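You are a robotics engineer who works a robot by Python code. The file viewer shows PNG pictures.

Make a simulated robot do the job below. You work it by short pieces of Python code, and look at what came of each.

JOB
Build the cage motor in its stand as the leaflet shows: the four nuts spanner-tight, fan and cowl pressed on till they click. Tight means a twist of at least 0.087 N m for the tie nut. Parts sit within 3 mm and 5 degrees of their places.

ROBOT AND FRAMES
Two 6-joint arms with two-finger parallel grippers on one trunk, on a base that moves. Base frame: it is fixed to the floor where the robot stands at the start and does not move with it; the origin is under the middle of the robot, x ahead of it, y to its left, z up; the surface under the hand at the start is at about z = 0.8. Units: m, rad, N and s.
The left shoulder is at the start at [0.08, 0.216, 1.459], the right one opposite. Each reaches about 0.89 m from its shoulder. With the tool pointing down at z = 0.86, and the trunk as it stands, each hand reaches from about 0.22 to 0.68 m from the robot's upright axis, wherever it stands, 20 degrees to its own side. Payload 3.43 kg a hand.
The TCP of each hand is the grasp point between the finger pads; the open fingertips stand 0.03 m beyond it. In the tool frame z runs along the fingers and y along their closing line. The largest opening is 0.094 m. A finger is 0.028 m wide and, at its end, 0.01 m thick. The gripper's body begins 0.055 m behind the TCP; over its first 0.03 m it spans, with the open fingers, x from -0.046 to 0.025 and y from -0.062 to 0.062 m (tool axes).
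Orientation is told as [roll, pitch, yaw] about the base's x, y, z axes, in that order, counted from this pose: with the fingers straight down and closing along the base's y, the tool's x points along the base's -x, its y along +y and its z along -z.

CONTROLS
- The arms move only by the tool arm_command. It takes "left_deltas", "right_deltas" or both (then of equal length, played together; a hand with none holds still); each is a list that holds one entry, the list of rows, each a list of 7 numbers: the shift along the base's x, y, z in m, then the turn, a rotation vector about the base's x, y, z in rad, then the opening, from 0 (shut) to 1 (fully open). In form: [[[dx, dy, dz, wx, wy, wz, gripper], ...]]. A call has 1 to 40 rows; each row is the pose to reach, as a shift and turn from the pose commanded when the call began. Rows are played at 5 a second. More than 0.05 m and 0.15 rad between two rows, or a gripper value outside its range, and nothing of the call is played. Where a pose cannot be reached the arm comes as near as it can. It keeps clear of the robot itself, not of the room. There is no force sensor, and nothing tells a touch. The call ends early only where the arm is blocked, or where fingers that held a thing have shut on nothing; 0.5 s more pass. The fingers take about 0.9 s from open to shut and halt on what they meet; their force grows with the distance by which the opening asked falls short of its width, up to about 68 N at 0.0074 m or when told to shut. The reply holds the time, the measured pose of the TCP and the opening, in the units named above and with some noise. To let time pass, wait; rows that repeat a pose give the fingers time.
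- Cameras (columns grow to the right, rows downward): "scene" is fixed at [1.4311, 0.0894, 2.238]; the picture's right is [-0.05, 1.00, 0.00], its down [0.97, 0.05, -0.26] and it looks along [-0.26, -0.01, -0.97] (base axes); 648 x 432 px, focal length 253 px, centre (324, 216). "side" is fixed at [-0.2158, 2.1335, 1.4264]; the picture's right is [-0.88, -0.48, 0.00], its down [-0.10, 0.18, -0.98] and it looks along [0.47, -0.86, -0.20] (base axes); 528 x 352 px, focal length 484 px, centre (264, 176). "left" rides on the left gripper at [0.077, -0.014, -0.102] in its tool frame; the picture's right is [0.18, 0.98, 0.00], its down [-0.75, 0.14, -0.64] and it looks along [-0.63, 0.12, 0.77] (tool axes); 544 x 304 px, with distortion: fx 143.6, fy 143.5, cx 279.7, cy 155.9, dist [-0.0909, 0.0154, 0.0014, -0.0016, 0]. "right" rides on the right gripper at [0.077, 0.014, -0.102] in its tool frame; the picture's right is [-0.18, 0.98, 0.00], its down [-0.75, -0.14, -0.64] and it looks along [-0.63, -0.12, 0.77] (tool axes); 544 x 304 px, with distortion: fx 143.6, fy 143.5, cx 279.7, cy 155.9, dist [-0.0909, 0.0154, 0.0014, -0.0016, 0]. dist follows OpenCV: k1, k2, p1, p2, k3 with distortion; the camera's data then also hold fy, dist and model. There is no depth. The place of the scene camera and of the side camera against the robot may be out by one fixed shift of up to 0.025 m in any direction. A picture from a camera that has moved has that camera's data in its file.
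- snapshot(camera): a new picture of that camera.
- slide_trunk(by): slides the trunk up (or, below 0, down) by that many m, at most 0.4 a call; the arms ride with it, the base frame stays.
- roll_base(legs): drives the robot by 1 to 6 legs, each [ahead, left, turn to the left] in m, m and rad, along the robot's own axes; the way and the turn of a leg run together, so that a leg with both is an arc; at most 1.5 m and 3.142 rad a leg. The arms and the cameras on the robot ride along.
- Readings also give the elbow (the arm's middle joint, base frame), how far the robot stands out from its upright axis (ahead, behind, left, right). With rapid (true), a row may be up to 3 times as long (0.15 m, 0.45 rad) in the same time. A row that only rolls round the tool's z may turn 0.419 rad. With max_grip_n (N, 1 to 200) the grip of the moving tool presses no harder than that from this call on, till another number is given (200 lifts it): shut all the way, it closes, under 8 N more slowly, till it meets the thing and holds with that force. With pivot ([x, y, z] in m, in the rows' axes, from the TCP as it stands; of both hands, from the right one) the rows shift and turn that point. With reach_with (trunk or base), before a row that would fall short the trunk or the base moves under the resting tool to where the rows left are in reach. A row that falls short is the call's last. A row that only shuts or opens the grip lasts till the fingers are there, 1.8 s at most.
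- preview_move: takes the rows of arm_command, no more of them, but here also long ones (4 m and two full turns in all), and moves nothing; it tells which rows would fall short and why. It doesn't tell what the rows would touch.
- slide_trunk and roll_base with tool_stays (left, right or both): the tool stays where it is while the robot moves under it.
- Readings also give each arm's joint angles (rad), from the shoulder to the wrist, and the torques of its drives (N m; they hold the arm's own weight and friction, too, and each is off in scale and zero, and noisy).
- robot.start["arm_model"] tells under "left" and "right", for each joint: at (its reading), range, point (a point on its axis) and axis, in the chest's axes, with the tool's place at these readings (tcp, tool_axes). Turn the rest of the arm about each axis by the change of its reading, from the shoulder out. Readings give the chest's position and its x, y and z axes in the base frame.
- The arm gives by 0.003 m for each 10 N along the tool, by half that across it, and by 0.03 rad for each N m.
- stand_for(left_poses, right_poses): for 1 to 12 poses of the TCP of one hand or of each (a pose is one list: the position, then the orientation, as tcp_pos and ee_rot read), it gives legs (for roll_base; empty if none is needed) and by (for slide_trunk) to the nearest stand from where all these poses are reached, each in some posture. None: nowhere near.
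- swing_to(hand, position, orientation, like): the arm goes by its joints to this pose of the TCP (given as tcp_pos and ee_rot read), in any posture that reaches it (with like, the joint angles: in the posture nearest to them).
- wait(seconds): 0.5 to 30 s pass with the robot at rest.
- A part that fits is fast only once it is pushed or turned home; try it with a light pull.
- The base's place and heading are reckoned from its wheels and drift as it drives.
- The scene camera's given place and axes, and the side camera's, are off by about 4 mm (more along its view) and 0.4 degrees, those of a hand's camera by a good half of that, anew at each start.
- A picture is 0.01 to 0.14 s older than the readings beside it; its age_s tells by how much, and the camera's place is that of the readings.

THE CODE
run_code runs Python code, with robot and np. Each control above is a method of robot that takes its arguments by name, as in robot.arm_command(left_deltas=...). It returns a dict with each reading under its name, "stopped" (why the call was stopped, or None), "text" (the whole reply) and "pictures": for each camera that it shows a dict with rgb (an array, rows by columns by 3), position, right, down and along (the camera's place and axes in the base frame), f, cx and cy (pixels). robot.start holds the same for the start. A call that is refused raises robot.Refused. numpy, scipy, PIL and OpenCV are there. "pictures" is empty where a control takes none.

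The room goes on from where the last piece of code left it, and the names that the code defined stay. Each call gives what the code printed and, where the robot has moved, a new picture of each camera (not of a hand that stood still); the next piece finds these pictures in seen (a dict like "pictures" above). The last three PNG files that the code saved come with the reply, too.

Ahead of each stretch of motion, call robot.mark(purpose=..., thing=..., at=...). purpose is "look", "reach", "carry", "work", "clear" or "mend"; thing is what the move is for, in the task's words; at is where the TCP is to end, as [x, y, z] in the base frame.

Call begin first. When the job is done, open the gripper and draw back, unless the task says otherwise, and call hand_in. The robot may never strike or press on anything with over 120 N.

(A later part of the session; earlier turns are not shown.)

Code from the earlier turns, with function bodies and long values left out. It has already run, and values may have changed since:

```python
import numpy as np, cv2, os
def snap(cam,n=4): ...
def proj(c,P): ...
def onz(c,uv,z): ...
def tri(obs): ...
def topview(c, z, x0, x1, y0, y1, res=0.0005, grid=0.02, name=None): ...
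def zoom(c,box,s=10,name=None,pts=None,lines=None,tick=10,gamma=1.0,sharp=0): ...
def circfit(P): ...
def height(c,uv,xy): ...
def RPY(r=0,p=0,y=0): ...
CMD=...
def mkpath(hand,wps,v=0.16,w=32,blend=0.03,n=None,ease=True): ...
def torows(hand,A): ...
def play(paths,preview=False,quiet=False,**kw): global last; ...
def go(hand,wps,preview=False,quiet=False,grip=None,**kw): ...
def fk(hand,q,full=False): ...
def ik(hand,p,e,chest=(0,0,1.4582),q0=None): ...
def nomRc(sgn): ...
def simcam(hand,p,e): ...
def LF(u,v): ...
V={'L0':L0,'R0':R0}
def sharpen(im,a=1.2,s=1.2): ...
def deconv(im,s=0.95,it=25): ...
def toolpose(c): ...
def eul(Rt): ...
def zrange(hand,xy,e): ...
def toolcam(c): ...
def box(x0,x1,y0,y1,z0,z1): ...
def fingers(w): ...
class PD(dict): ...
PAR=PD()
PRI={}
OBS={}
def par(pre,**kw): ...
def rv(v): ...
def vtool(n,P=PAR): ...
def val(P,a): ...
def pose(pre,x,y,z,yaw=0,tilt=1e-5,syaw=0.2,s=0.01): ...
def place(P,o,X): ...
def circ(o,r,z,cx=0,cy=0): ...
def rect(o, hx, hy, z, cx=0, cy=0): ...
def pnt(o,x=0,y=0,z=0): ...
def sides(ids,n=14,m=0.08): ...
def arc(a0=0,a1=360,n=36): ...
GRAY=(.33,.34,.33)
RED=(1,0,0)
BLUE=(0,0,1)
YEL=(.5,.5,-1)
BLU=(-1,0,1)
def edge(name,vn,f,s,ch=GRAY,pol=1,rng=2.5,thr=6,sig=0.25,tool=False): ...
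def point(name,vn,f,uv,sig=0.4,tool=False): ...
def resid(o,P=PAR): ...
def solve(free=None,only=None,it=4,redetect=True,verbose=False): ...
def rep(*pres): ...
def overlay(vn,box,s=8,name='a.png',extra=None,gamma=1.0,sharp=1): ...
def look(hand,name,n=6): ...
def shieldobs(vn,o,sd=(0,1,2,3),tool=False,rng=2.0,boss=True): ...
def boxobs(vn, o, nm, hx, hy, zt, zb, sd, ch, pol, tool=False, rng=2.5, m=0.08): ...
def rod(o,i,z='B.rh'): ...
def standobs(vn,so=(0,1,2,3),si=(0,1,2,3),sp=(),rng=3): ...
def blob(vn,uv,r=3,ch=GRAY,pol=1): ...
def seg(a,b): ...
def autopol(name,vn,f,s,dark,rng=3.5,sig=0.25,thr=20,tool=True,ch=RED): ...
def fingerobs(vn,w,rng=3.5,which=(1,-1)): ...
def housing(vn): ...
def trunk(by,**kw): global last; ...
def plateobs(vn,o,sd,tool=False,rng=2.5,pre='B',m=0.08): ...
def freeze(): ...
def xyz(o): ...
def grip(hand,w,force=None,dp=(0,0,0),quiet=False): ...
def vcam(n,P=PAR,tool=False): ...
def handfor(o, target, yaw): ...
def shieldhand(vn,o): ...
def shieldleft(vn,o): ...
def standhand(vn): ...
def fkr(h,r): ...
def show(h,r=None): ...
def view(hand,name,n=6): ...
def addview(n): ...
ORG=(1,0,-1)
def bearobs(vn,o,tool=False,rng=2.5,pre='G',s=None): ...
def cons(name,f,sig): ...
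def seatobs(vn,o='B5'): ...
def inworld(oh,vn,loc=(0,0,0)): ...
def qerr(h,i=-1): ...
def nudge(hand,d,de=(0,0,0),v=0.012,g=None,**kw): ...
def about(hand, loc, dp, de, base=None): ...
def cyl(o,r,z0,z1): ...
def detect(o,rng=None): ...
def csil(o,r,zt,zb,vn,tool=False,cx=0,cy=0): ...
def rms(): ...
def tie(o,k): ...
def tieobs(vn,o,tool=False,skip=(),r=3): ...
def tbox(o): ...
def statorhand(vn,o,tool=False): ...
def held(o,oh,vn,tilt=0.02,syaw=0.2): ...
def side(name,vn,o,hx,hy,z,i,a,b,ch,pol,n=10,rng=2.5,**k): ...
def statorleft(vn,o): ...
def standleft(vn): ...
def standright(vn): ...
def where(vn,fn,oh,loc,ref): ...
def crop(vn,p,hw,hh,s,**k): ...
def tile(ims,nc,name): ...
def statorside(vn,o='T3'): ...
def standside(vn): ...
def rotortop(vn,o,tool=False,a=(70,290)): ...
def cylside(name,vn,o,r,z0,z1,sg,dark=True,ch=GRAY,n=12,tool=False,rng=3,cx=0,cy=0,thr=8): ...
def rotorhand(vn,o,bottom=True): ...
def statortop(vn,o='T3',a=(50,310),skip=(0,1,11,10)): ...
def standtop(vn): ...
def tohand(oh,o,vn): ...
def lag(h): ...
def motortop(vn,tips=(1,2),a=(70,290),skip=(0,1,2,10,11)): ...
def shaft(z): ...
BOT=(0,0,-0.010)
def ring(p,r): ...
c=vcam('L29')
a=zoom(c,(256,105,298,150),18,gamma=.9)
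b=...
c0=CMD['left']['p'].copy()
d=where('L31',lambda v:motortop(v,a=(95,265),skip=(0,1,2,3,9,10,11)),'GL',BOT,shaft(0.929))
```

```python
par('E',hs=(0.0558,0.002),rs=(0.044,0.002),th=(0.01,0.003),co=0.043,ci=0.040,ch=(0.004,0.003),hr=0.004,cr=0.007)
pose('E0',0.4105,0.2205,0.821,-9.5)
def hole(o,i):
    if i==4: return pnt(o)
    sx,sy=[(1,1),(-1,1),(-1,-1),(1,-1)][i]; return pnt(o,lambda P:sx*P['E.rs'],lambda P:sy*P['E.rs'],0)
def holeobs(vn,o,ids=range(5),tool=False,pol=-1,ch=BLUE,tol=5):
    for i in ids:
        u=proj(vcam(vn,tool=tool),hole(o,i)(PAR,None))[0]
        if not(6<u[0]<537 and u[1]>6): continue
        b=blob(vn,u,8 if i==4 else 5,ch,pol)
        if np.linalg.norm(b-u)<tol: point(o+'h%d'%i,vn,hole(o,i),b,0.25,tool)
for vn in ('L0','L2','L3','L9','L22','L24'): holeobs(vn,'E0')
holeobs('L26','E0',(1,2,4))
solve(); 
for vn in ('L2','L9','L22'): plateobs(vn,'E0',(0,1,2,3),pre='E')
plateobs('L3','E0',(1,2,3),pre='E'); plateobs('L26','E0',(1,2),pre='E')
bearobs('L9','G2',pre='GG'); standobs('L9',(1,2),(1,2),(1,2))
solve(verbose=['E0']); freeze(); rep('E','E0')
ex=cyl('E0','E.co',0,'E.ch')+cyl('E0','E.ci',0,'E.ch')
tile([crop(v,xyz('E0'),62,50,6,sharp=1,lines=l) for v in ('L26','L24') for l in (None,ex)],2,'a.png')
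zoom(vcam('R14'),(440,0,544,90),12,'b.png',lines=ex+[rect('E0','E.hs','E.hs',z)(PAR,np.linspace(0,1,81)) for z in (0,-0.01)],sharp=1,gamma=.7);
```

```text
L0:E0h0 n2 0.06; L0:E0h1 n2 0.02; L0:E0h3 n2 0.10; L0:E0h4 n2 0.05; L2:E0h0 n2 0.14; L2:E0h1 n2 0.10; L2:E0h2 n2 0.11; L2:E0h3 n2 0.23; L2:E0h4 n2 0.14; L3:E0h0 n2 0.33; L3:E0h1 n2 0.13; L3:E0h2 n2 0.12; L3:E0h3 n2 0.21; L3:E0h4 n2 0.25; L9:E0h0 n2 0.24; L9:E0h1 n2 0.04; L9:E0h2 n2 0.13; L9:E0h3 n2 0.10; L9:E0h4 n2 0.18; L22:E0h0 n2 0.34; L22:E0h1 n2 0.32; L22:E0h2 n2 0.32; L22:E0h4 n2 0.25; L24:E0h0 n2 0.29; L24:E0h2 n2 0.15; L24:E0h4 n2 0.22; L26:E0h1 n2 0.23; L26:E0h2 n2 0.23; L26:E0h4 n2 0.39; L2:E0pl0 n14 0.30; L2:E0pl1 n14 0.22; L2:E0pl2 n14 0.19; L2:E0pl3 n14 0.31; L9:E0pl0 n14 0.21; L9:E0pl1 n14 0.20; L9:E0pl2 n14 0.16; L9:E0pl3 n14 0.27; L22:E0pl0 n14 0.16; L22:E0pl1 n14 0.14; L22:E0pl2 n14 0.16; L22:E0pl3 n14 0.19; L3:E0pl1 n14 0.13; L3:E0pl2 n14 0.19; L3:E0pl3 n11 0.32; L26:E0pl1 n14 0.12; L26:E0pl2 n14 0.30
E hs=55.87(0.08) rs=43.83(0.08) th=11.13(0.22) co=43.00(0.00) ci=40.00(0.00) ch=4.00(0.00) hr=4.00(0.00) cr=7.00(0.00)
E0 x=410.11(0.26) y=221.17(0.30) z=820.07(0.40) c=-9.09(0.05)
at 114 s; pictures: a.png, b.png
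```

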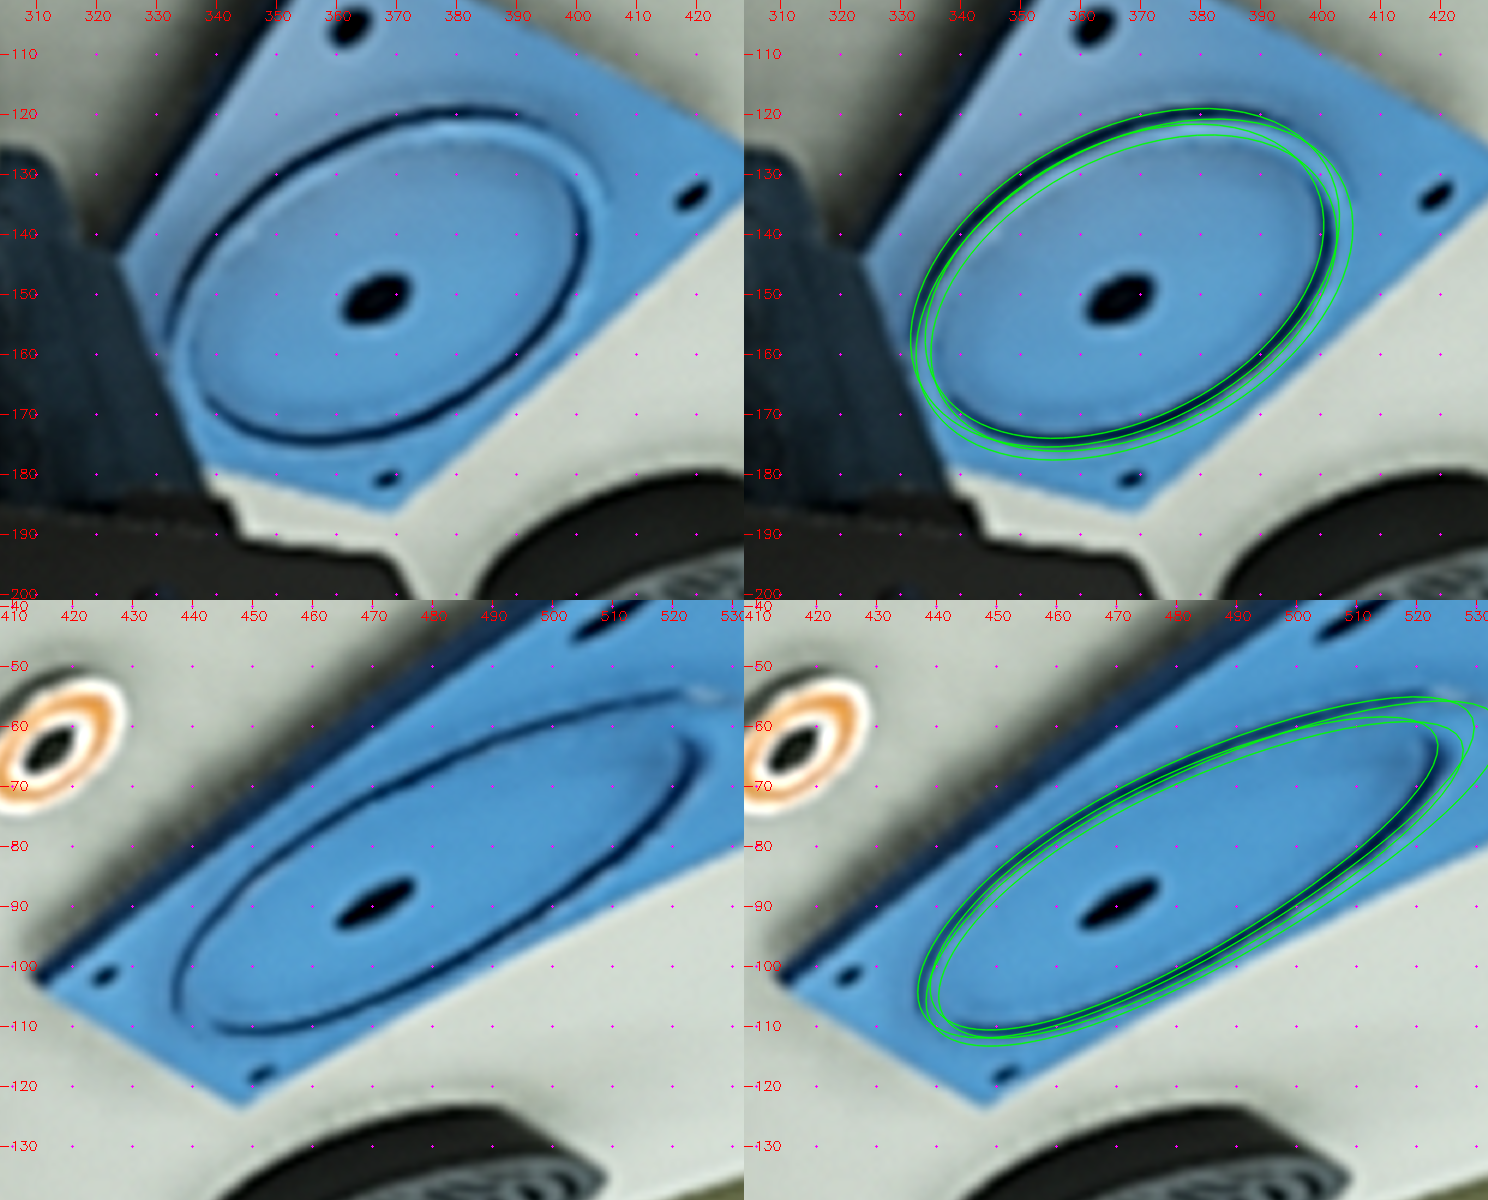

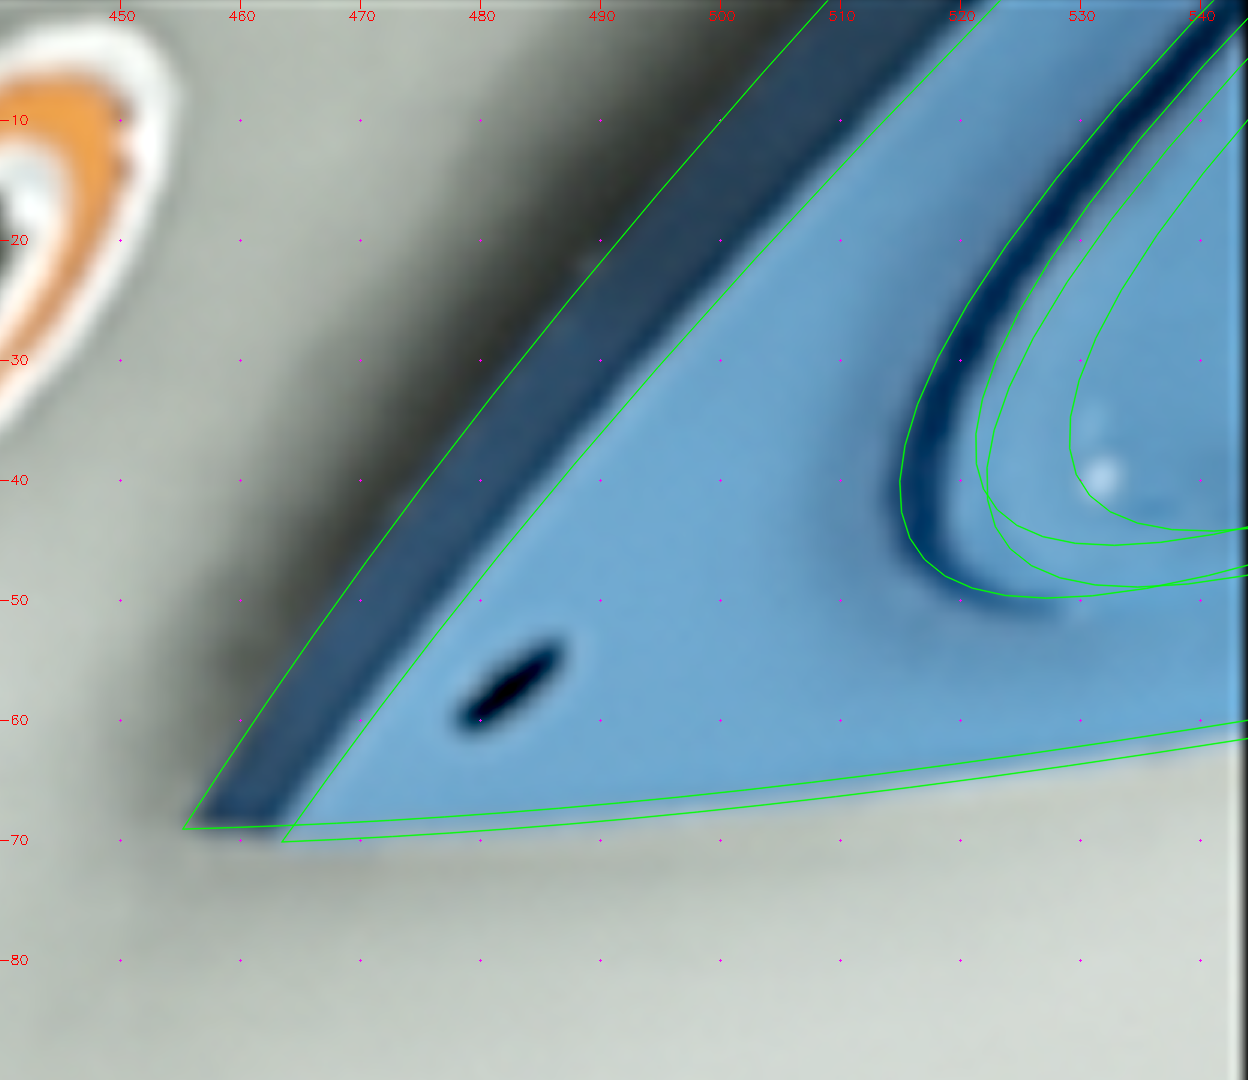

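```python
robot.mark(purpose='clear',thing='upper bearing',at=[0.469,-0.08,1.02])
grip('left',0.038,dp=(0,0,0.001))
e0=xyz('E0'); yw=np.degrees(PAR['E0.c']); c0=CMD['left']['p'].copy()
robot.mark(purpose='reach',thing='top end shield',at=[e0[0],e0[1],0.851])
W=[(c0+[0,0,0.055],),((0.462,-0.02,1.022),None,0.05),((0.418,0.19,0.95),(0,0,yw),0.094),((e0[0]+.0007,e0[1],0.90),),((e0[0]+.0007,e0[1],0.864),)]
A=mkpath('left',W,v=0.15,blend=0.02); play({'left':A})
look('left','L32'); look('right','R32')
holeobs('L32','E0',(1,2,4)); plateobs('L32','E0',(2,),pre='E'); side('E0pl0','L32','E0','E.hs','E.hs',0,0,.15,.85,BLU,1)
solve(verbose=['L32']); rep('E0','vL32'); freeze(); print(vtool('L32')[0],eul(vtool('L32')[1]))
overlay('L32',(180,40,380,190),7,'a.png'); zoom(vcam('R32'),(390,60,480,140),12,'b.png',sharp=1,gamma=.8,lines=[ring(shaft(0.939),0.0133)]);
```

```text
t 114.6 left cmd [ 0.4695 -0.0801  0.9638] [0. 0. 0.] | d [-1.6  0.3 -1.1] dfk [-1.2  1.8  1.4] drot [ 0.02 -0.16 -0.11] open 0.0386 tau [0.27, 16.29, -0.45, 5.54, 0.1, -0.25, 0.05]
t 118.6 left cmd [0.4108 0.2212 0.864 ] [ 0.   0.  -9.1] | d [0.1 0.5 1. ] dfk [-1.3  2.9  1.7] drot [0.11 0.   0.14] open 0.0922 tau [-0.6, 8.31, -0.81, 5.85, 0.07, -0.14, 0.12]
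L32:E0h1 n2 0.24; L32:E0h2 n2 0.37; L32:E0h4 n2 0.62; L32:E0pl2 n14 0.17; L32:E0pl0 n10 0.10
E0 x=410.15(0.26) y=221.41(0.29) z=819.90(0.40) c=-9.09(0.05)
vL32 x=0.10(0.17) y=-0.87(0.25) z=0.05(0.24) a=-0.02(0.07) b=0.01(0.07) c=0.00(0.06)
[0.4111 0.2218 0.8655] [ 0.1034  0.0557 -8.9596]
at 119 s; pictures: scene, left, side, a.png, b.png
```

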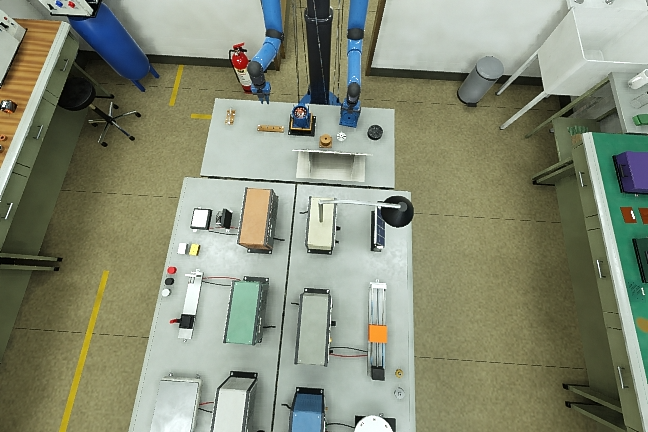

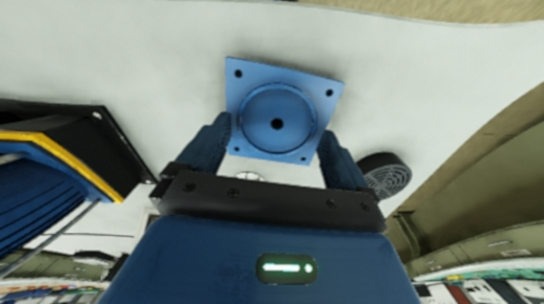

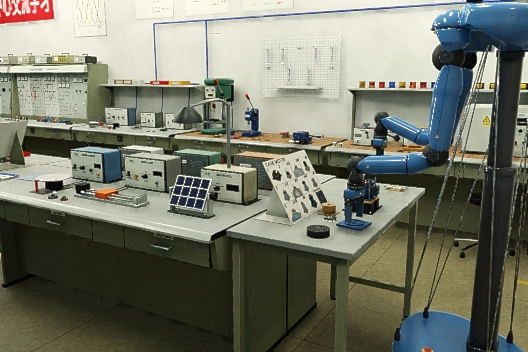

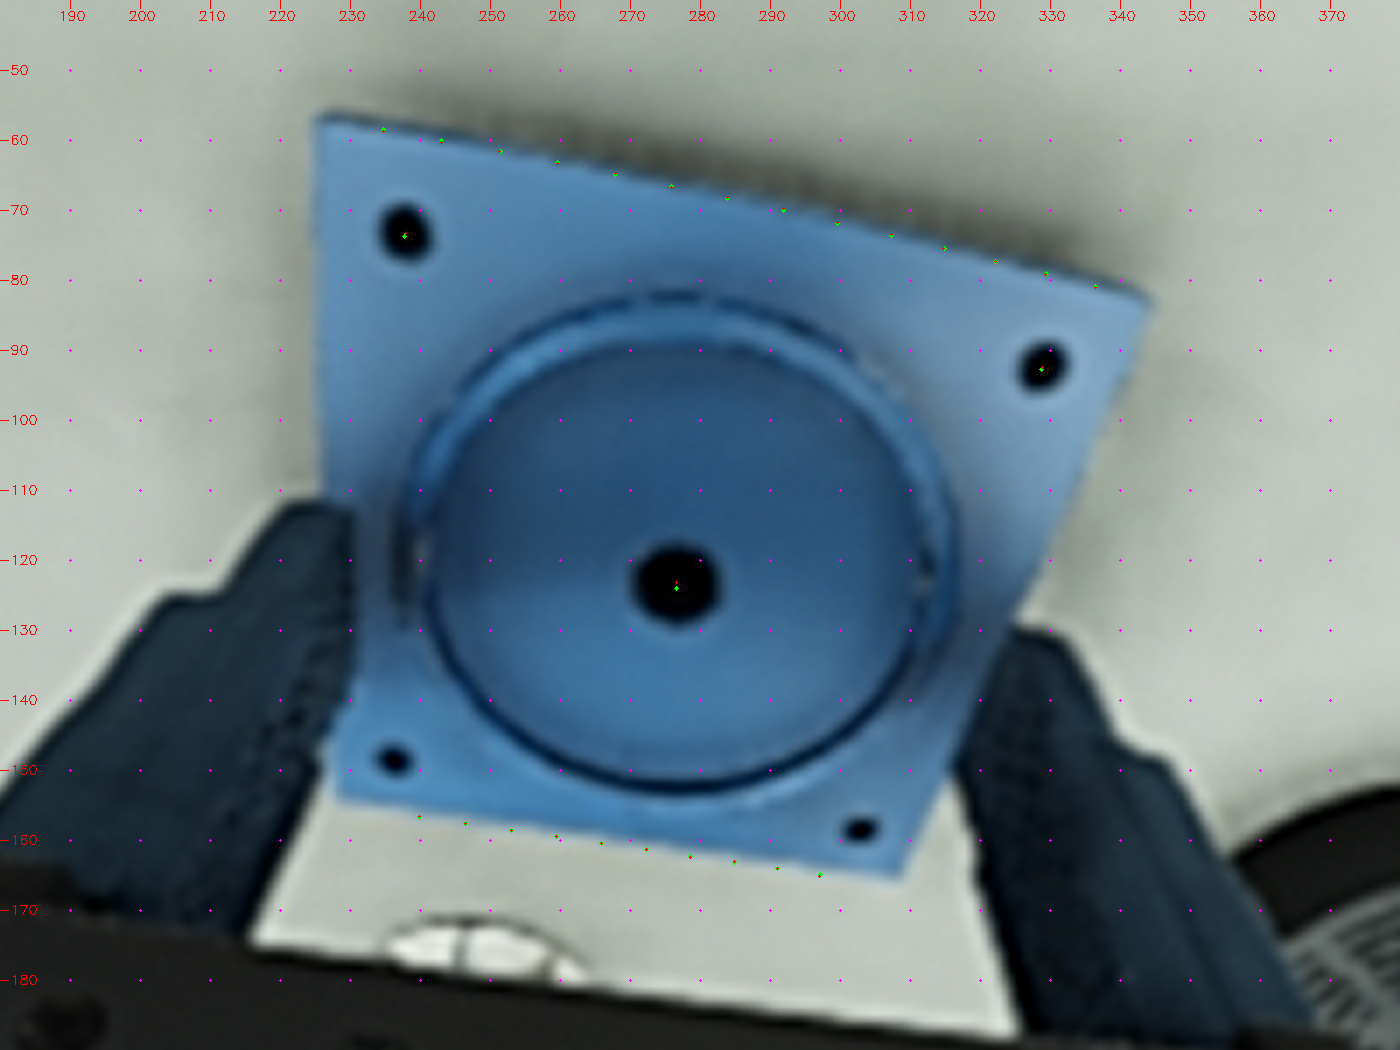

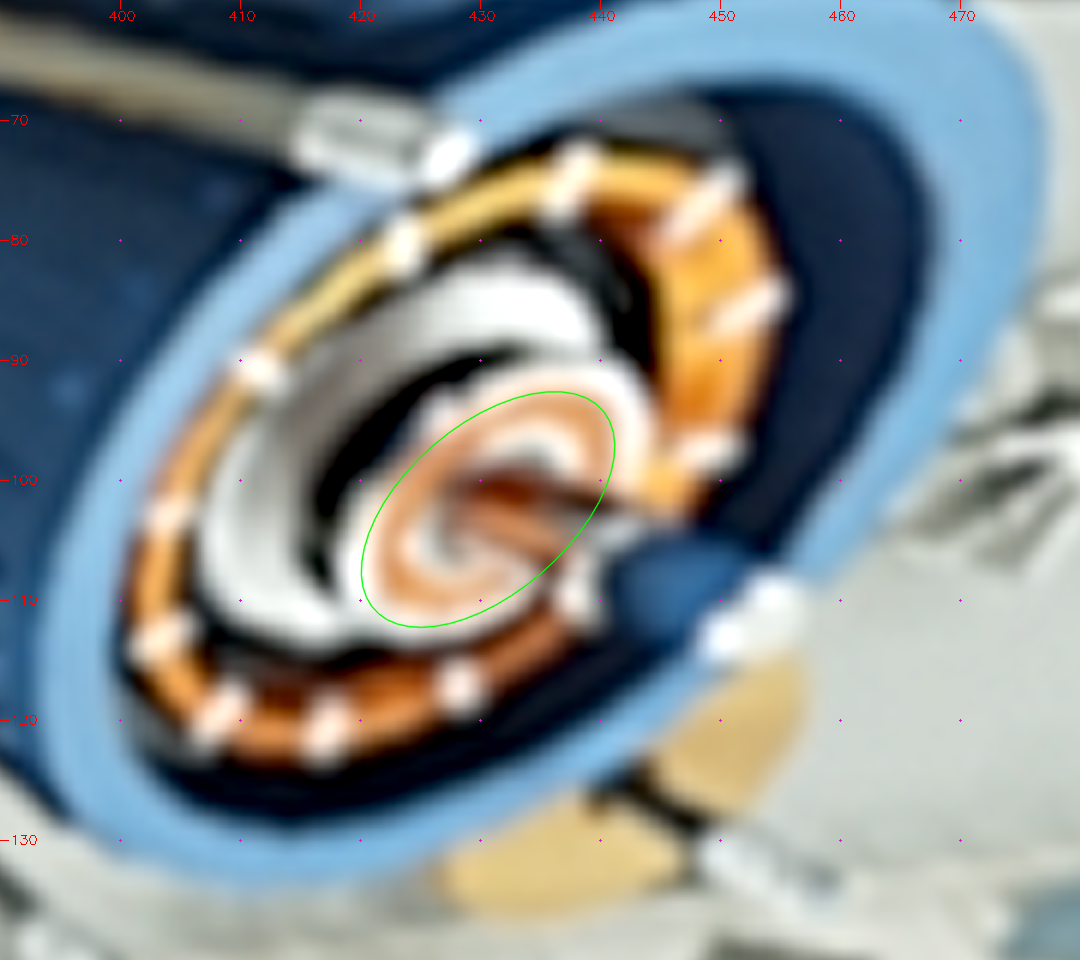

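```python
par('E',cz=(0,0.003))
def hole(o,i):
    if i==4: return pnt(o,0,0,'E.cz')
    sx,sy=[(1,1),(-1,1),(-1,-1),(1,-1)][i]; return pnt(o,lambda P:sx*P['E.rs'],lambda P:sy*P['E.rs'],0)
for k,o in OBS.items():
    if k.endswith('E0h4'): o['f']=hole('E0',4)
go('left',[((0.4102,0.2209,0.8483),)],v=0.025)
r=grip('left',0,50)
assert 0.082<r['left_opening']<0.088
robot.mark(purpose='carry',thing='top end shield',at=[0.469,-0.081,0.98])
nudge('left',[0,0,0.035],v=0.04)
look('left','L33')
pose('EH',0,0,-0.0312,0,tilt=0.01); holeobs('L33','EH',tool='H'); solve(free=['EH'],only=['EH']); rep('EH')
overlay('L33',(180,40,380,190),7,'a.png');
```

```text
t 119.8 left cmd [0.4102 0.2209 0.8483] [ 0.   0.  -9.1] | d [-1.3  0.4  1.2] dfk [-0.7  2.3  3. ] drot [ 0.11 -0.12  0.08] open 0.0922 tau [0.66, 8.81, -0.66, 5.29, 0.16, 0.02, 0.06]
t 121.1 left cmd [0.4102 0.2209 0.8483] [ 0.   0.  -9.1] | d [-1.5  0.6  1.2] dfk [-0.5 -0.6  1.7] drot [0.12 0.08 0.13] open 0.0877 tau [-0.25, 9.59, -0.8, 5.51, 0.13, 0.31, 0.11]
t 122.7 left cmd [0.4102 0.2209 0.8833] [ 0.   0.  -9.1] | d [-1.5 -0.3  2.3] dfk [-1.3  1.3  2.7] drot [0.11 0.01 0.2 ] open 0.0877 tau [0.14, 9.55, -0.7, 6.88, 0.11, -0.13, 0.03]
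EH x=0.03(0.17) y=-0.02(0.13) z=-29.99(0.34) c=0.17(0.15) a=-0.15(0.38) b=1.48(0.30)
at 123 s; pictures: scene, left, side, a.png
```

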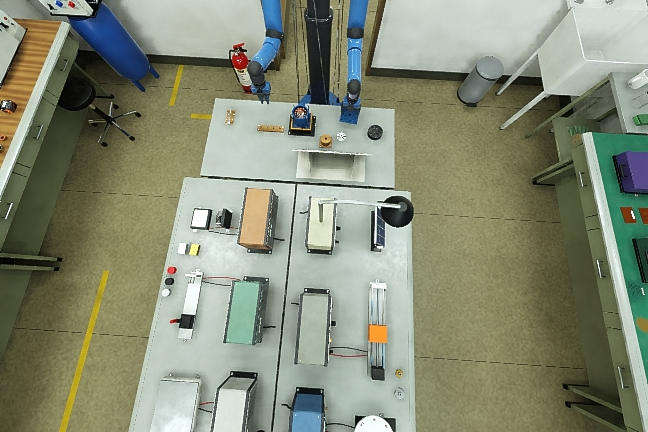

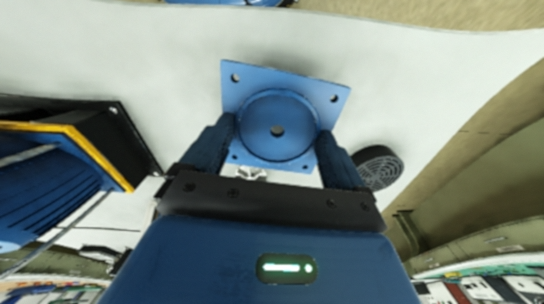

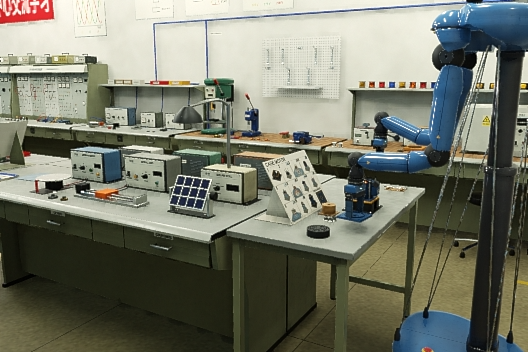

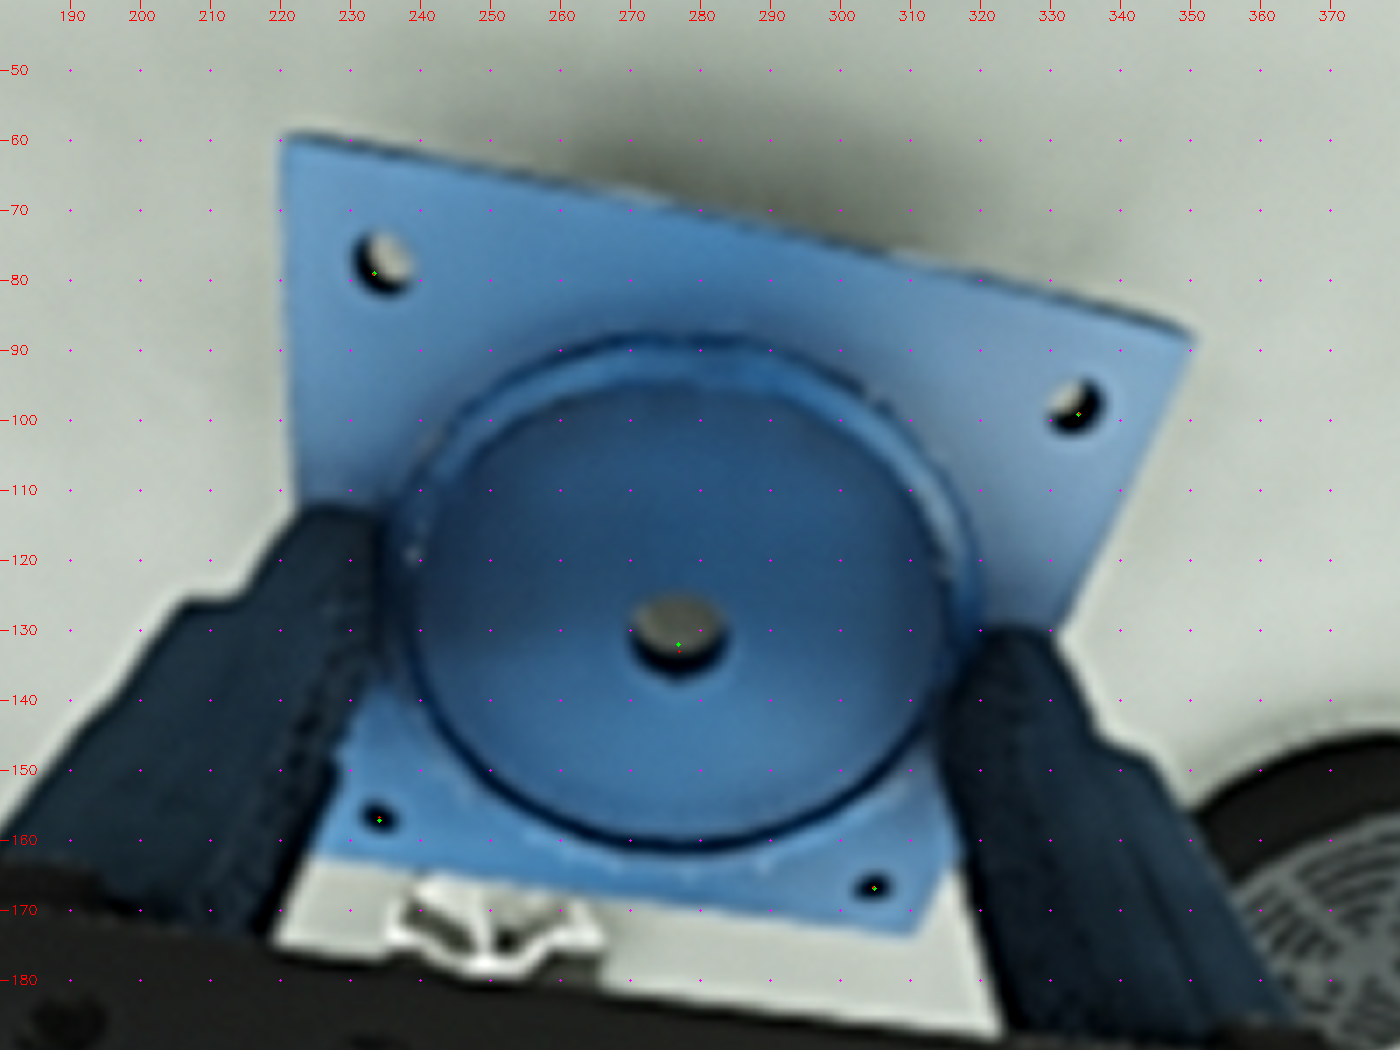

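```python
def tophand(vn,o,tool=False):
    holeobs(vn,o,tool=tool,ch=BLU); plateobs(vn,o,(2,),tool=tool,pre='E'); side(o+'pl0',vn,o,'E.hs','E.hs',0,0,.1,.9,BLU,1,tool=tool); side(o+'pl1',vn,o,'E.hs','E.hs',0,1,.7,.96,BLU,1,tool=tool); side(o+'pl3',vn,o,'E.hs','E.hs',0,3,.04,.3,BLU,1,tool=tool)
tophand('L33','EH','H'); tophand('L32','E0'); solve(verbose=['L33','L32']); freeze(); rep('E','EH','B5','T3')
MC=np.array([0.4688,-0.0812,PAR['B5.z']])
p,e=handfor('EH',[MC[0],MC[1],0.984],-1.22); print(p,e); c0=CMD['left']['p'].copy()
W=[((0.42,0.19,0.98),),((0.45,0.06,1.042),e),((p[0],p[1],1.042),),(p-[0,0,0.001],)]
A=mkpath('left',W,v=0.11,blend=0.016); r=play({'left':A},preview=True); assert 'every row' in r['text']
play({'left':A}); look('left','L34'); look('right','R33')
zoom(V['L34'],(190,20,370,190),8,'a.png',sharp=1,gamma=.8); zoom(V['R33'],(330,10,544,180),7,'b.png',sharp=1,gamma=.8);
```

```text
L32:E0h1 n2 0.26; L32:E0h2 n2 0.41; L32:E0h4 n2 0.34; L32:E0pl0 n10 0.13; L33:EHh0 n2 0.41; L33:EHh1 n2 0.73; L33:EHh2 n2 0.60; L33:EHh3 n2 0.27; L33:EHh4 n2 0.91; L33:EHpl2 n13 0.34; L33:EHpl0 n10 0.09; L33:EHpl1 n10 0.16; L33:EHpl3 n10 0.17; L32:E0h0 n2 0.33; L32:E0h3 n2 0.23; L32:E0pl2 n14 0.17; L32:E0pl1 n10 0.27; L32:E0pl3 n10 0.22
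E hs=55.90(0.08) rs=43.86(0.07) th=11.31(0.22) co=43.00(0.00) ci=40.00(0.00) ch=4.00(0.00) hr=4.00(0.00) cr=7.00(0.00) cz=-0.84(0.22)
EH x=0.04(0.17) y=-0.02(0.10) z=-30.77(0.35) c=-0.16(0.11) a=0.09(0.26) b=0.20(0.11)
B5 x=468.86(0.18) y=-80.96(0.12) z=859.46(0.35) c=-1.23(0.04)
T3 x=468.79(0.18) y=-81.68(0.13) z=939.35(0.33) c=-1.19(0.15)
[ 0.4686 -0.0811  1.0148] [-0.0867 -0.2037 -1.0572]
22 every row is in reach
t 127.7 left cmd [ 0.4686 -0.0811  1.0138] [-0.1 -0.2 -1.1] | d [-0.6  1.  -0.7] dfk [-0.6  1.4  0.9] drot [-0.05  0.19  0.06] open 0.0877 tau [-0.21, 18.3, -0.66, 7.61, 0.11, -0.14, 0.07]
at 128 s; pictures: scene, left, side, a.png, b.png
```

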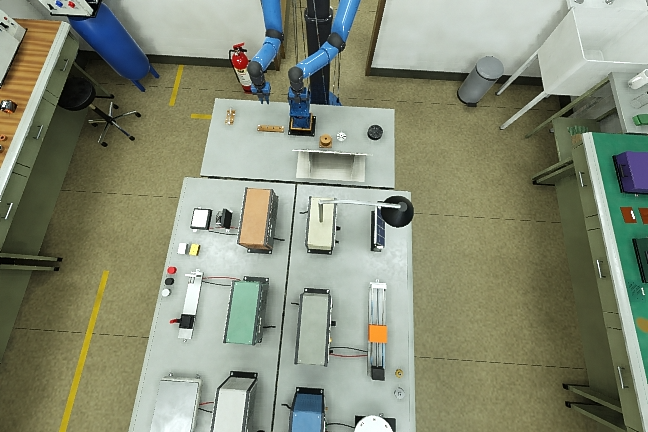

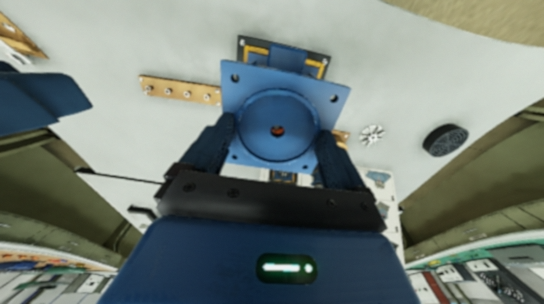

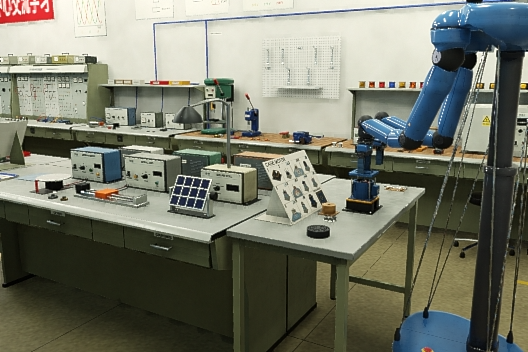

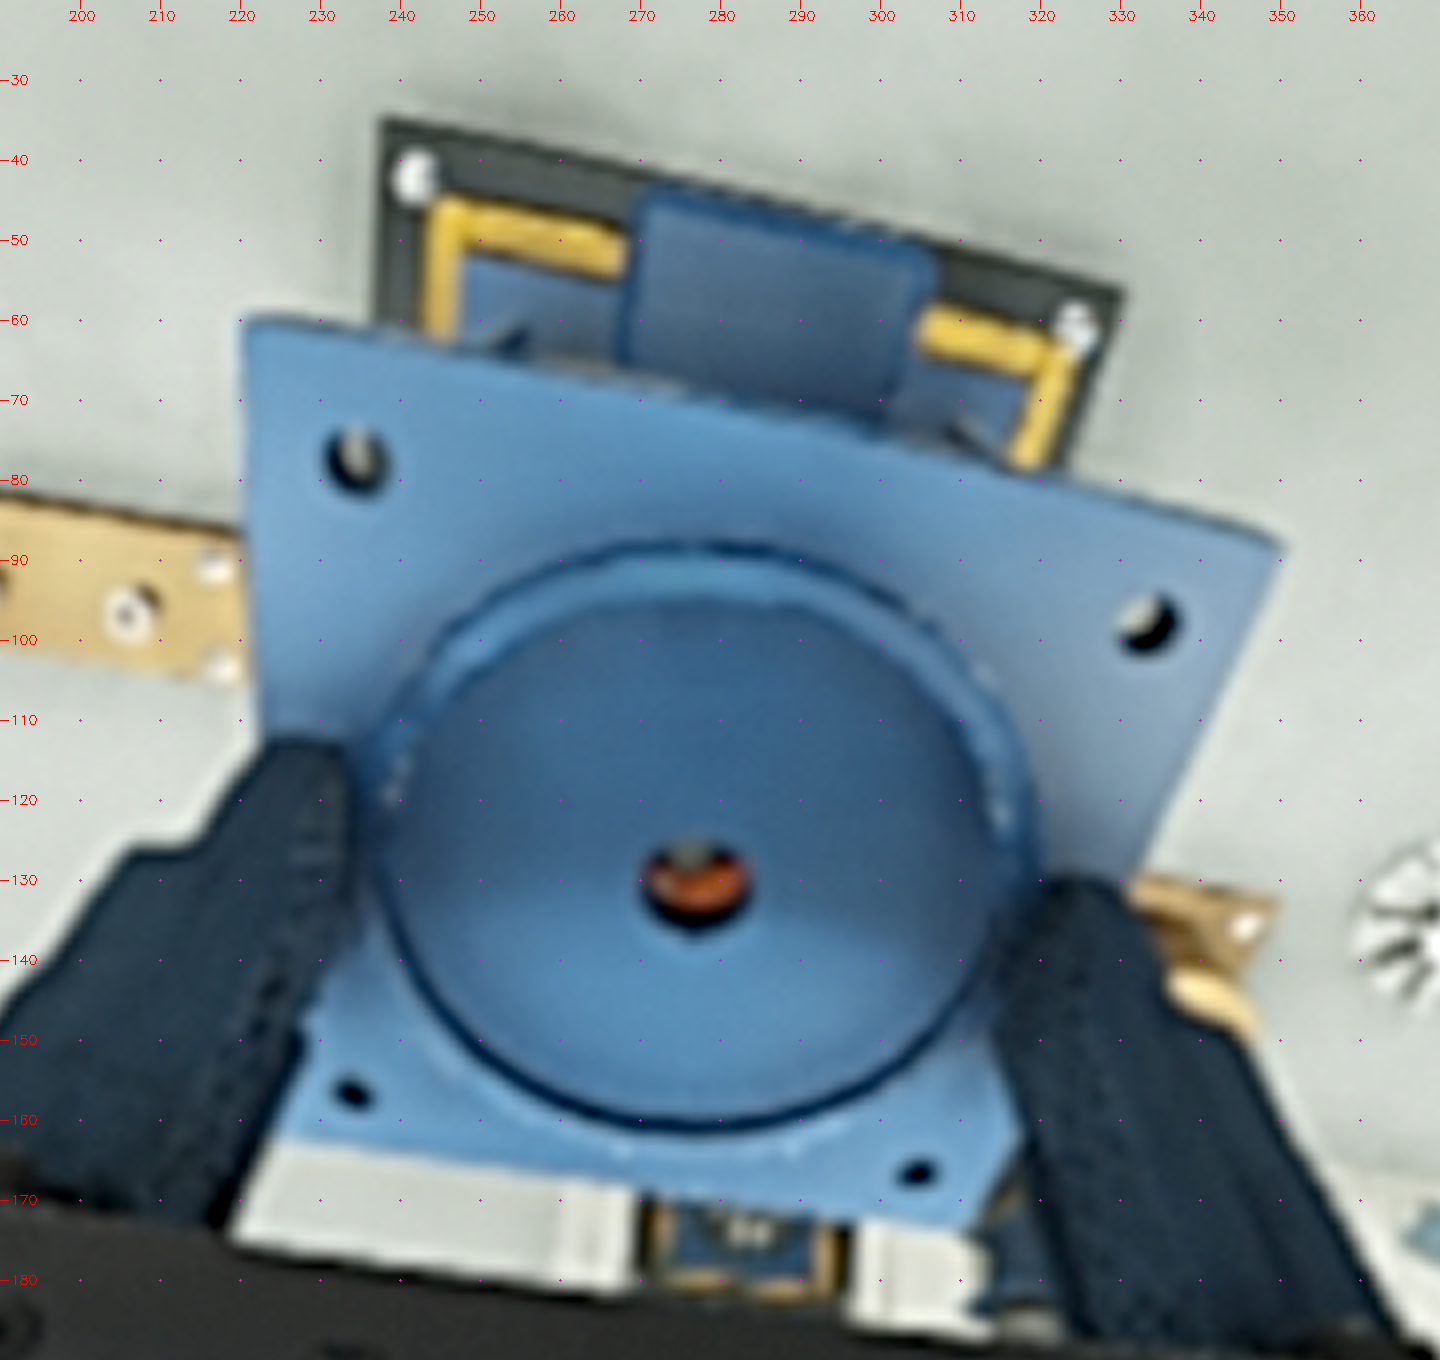

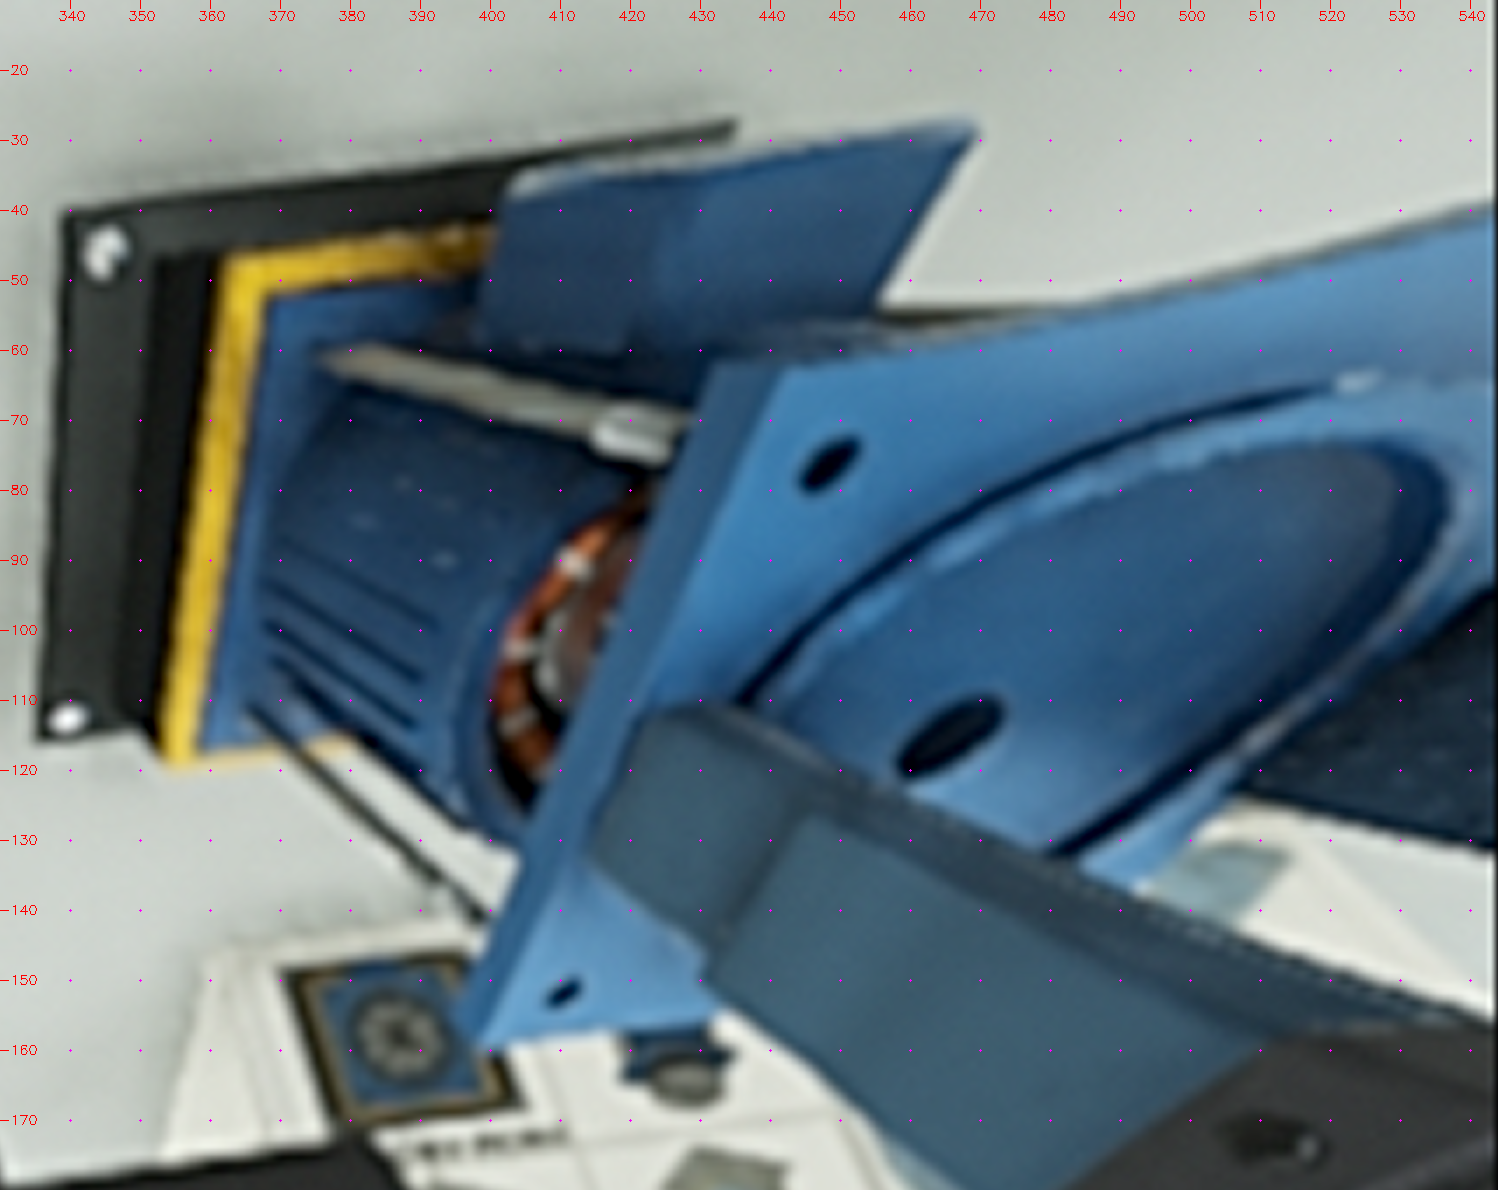

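```python
def standtop2(vn):
    side('S0ro1',vn,'S0','S.ho','S.ho',0,1,.84,.96,YEL,1,n=6); side('S0ro3',vn,'S0','S.ho','S.ho',0,3,.04,.17,YEL,1,n=6); side('S0bp3',vn,'S0','S.px','S.py','S.pz',3,.03,.22,GRAY,-1); side('S0bp1',vn,'S0','S.px','S.py','S.pz',1,.78,.97,GRAY,-1)
    side('S0bp2',vn,'S0','S.px','S.py','S.pz',2,.03,.26,GRAY,-1); side('S0bp2b',vn,'S0','S.px','S.py','S.pz',2,.72,.97,GRAY,-1); side('S0ri2a',vn,'S0','S.hi','S.hi',0,2,.04,.2,RED,-1,n=6); side('S0ri2b',vn,'S0','S.hi','S.hi',0,2,.8,.96,RED,-1,n=6)
par('D',hx=0.02,hy=0.085,th=(0.01,0.003)); pose('D0',0.5055,-0.2825,0.812,-1.2)
def boardobs(vn,sd=(0,1,2,3),rng=3): boxobs(vn,'D0','e','D.hx','D.hy',0,lambda P:-P['D.th'],sd,ORG,1,rng=rng)
def boardtop(vn,sd=(0,1,2,3),rng=3):
    for i in sd: side('D0e%d'%i,vn,'D0','D.hx','D.hy',0,i,.1,.9,ORG,1,n=14 if i%2==0 else 6,rng=rng)
for vn in ('R0','R26','R33','L21','L22','L23','L24','L28','L29','L30','L31'): boardtop(vn,rng=4)
for vn in ('R23','R25'): boardtop(vn,(0,2,3),4)
held('E1','EH','L34',tilt=0.004); tophand('L34','E1'); holeobs('R33','E1',(2,3,4)); side('E1pl3','R33','E1','E.hs','E.hs',0,3,.03,.33,BLUE,1); standside('R33'); standtop2('L34'); boardtop('L34',(0,2,3),4)
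for i in (1,2,4): OBS['L34:E1h%d'%i]['sig']=0.7
solve(verbose=['L34','R33'],it=5); freeze(); rep('D','D0','E1','B5','T3','G5','R2','vL34'); print((xyz('E1')-MC)*1000,(inworld('EH','L34')-MC)*1000)
overlay('L34',(130,20,370,190),6,'a.png');
```

```text
R33:D0e0 n13 0.53; R33:D0e1 n6 0.61; R33:D0e2 n14 0.17; R33:D0e3 n6 0.17; L34:E1h0 n2 0.22; L34:E1h1 n2 0.70; L34:E1h2 n2 0.63; L34:E1h3 n2 0.26; L34:E1h4 n2 0.76; L34:E1pl2 n13 0.42; L34:E1pl0 n10 0.35; L34:E1pl1 n10 0.25; L34:E1pl3 n10 0.37; R33:E1h2 n2 0.11; R33:E1h3 n2 0.06; R33:E1h4 n2 0.14; R33:E1pl3 n10 0.19; R33:S0ro3 n14 0.20; R33:S0ri3 n14 0.14; R33:S0bp3 n14 0.18; R33:S0bp2 n10 0.11; R33:S0ro2 n7 0.28; R33:S0ri2 n7 0.12; L34:S0ro1 n6 0.12; L34:S0ro3 n6 0.15; L34:S0bp3 n10 0.10; L34:S0bp1 n10 0.08; L34:S0bp2 n10 0.09; L34:S0bp2b n10 0.10; L34:S0ri2a n6 0.16; L34:S0ri2b n6 0.24; L34:D0e0 n14 0.18; L34:D0e2 n14 0.09; L34:D0e3 n3 0.16
D hx=19.53(0.03) hy=84.91(0.09) th=10.00(0.00)
D0 x=504.14(0.21) y=-281.95(0.18) z=811.01(0.39) c=-1.15(0.05)
E1 x=468.25(0.23) y=-80.51(0.21) z=982.85(0.38) c=-1.06(0.09) a=-0.00(0.14) b=0.44(0.10)
B5 x=468.83(0.18) y=-80.96(0.12) z=859.46(0.35) c=-1.23(0.04)
T3 x=468.75(0.18) y=-81.69(0.13) z=939.31(0.32) c=-1.20(0.15)
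G5 x=468.51(0.21) y=-81.06(0.15) z=868.67(0.37)
R2 x=468.92(0.22) y=-81.22(0.16) z=925.29(0.41)
vL34 x=-0.21(0.19) y=-0.08(0.21) z=-0.17(0.22) a=0.04(0.05) b=-0.04(0.05) c=-0.06(0.03)
[ -0.5512   0.6937 123.3914] [ -0.476    0.5305 123.4152]
at 128 s; pictures: a.png
```

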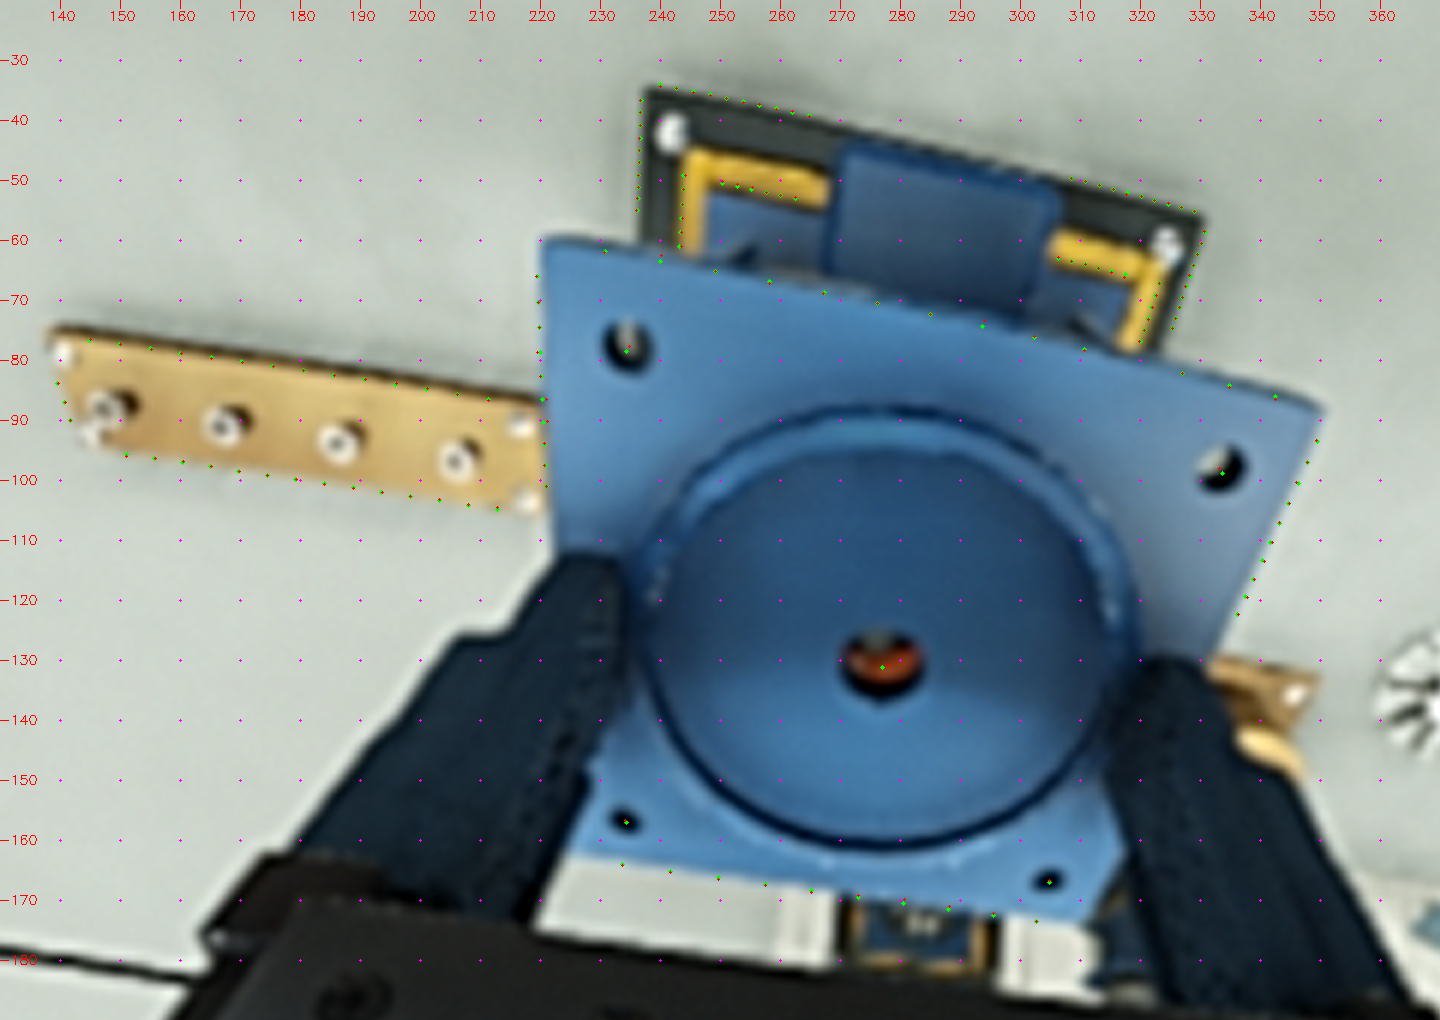

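```python
def ltop(vn): standtop2(vn); boardtop(vn,(0,2,3),3)
c0=CMD['left']['p'].copy(); e=CMD['left']['e']+[0,-0.3,-0.17]; SEAT=np.array([0.4688,-0.0813,0.9493])
go('left',[(c0+[0.0005,-0.0007,-0.003],e),(c0+[0.0005,-0.0007,-0.0102],)],v=0.015,blend=0.002)
look('left','L35'); d=where('L35',ltop,'EH',(0,0,0),SEAT)
if np.hypot(d[0],d[1])<0.0007:
    c0=CMD['left']['p'].copy(); go('left',[(c0+[-d[0],-d[1],-0.001],),(c0+[-d[0],-d[1],-0.0065],)],v=0.012,blend=0.002)
    look('left','L36'); d=where('L36',ltop,'EH',(0,0,0),SEAT)
    zoom(V['L36'],(190,20,370,190),7,'a.png',sharp=1,gamma=.8)
```

```text
t 129.1 left cmd [ 0.4691 -0.0818  1.0036] [-0.1 -0.5 -1.2] | d [ 1.3 -0.7  1. ] dfk [0.2 0.6 1.6] drot [-0.    0.1   0.29] open 0.0877 tau [0.42, 18.32, -0.48, 7.48, 0.07, -0.1, 0.13]
L35 offset mm [ 1.41 -1.32 24.58] tool [-0.05 -0.31 -1.03]
at 129 s; pictures: scene, left, side
```

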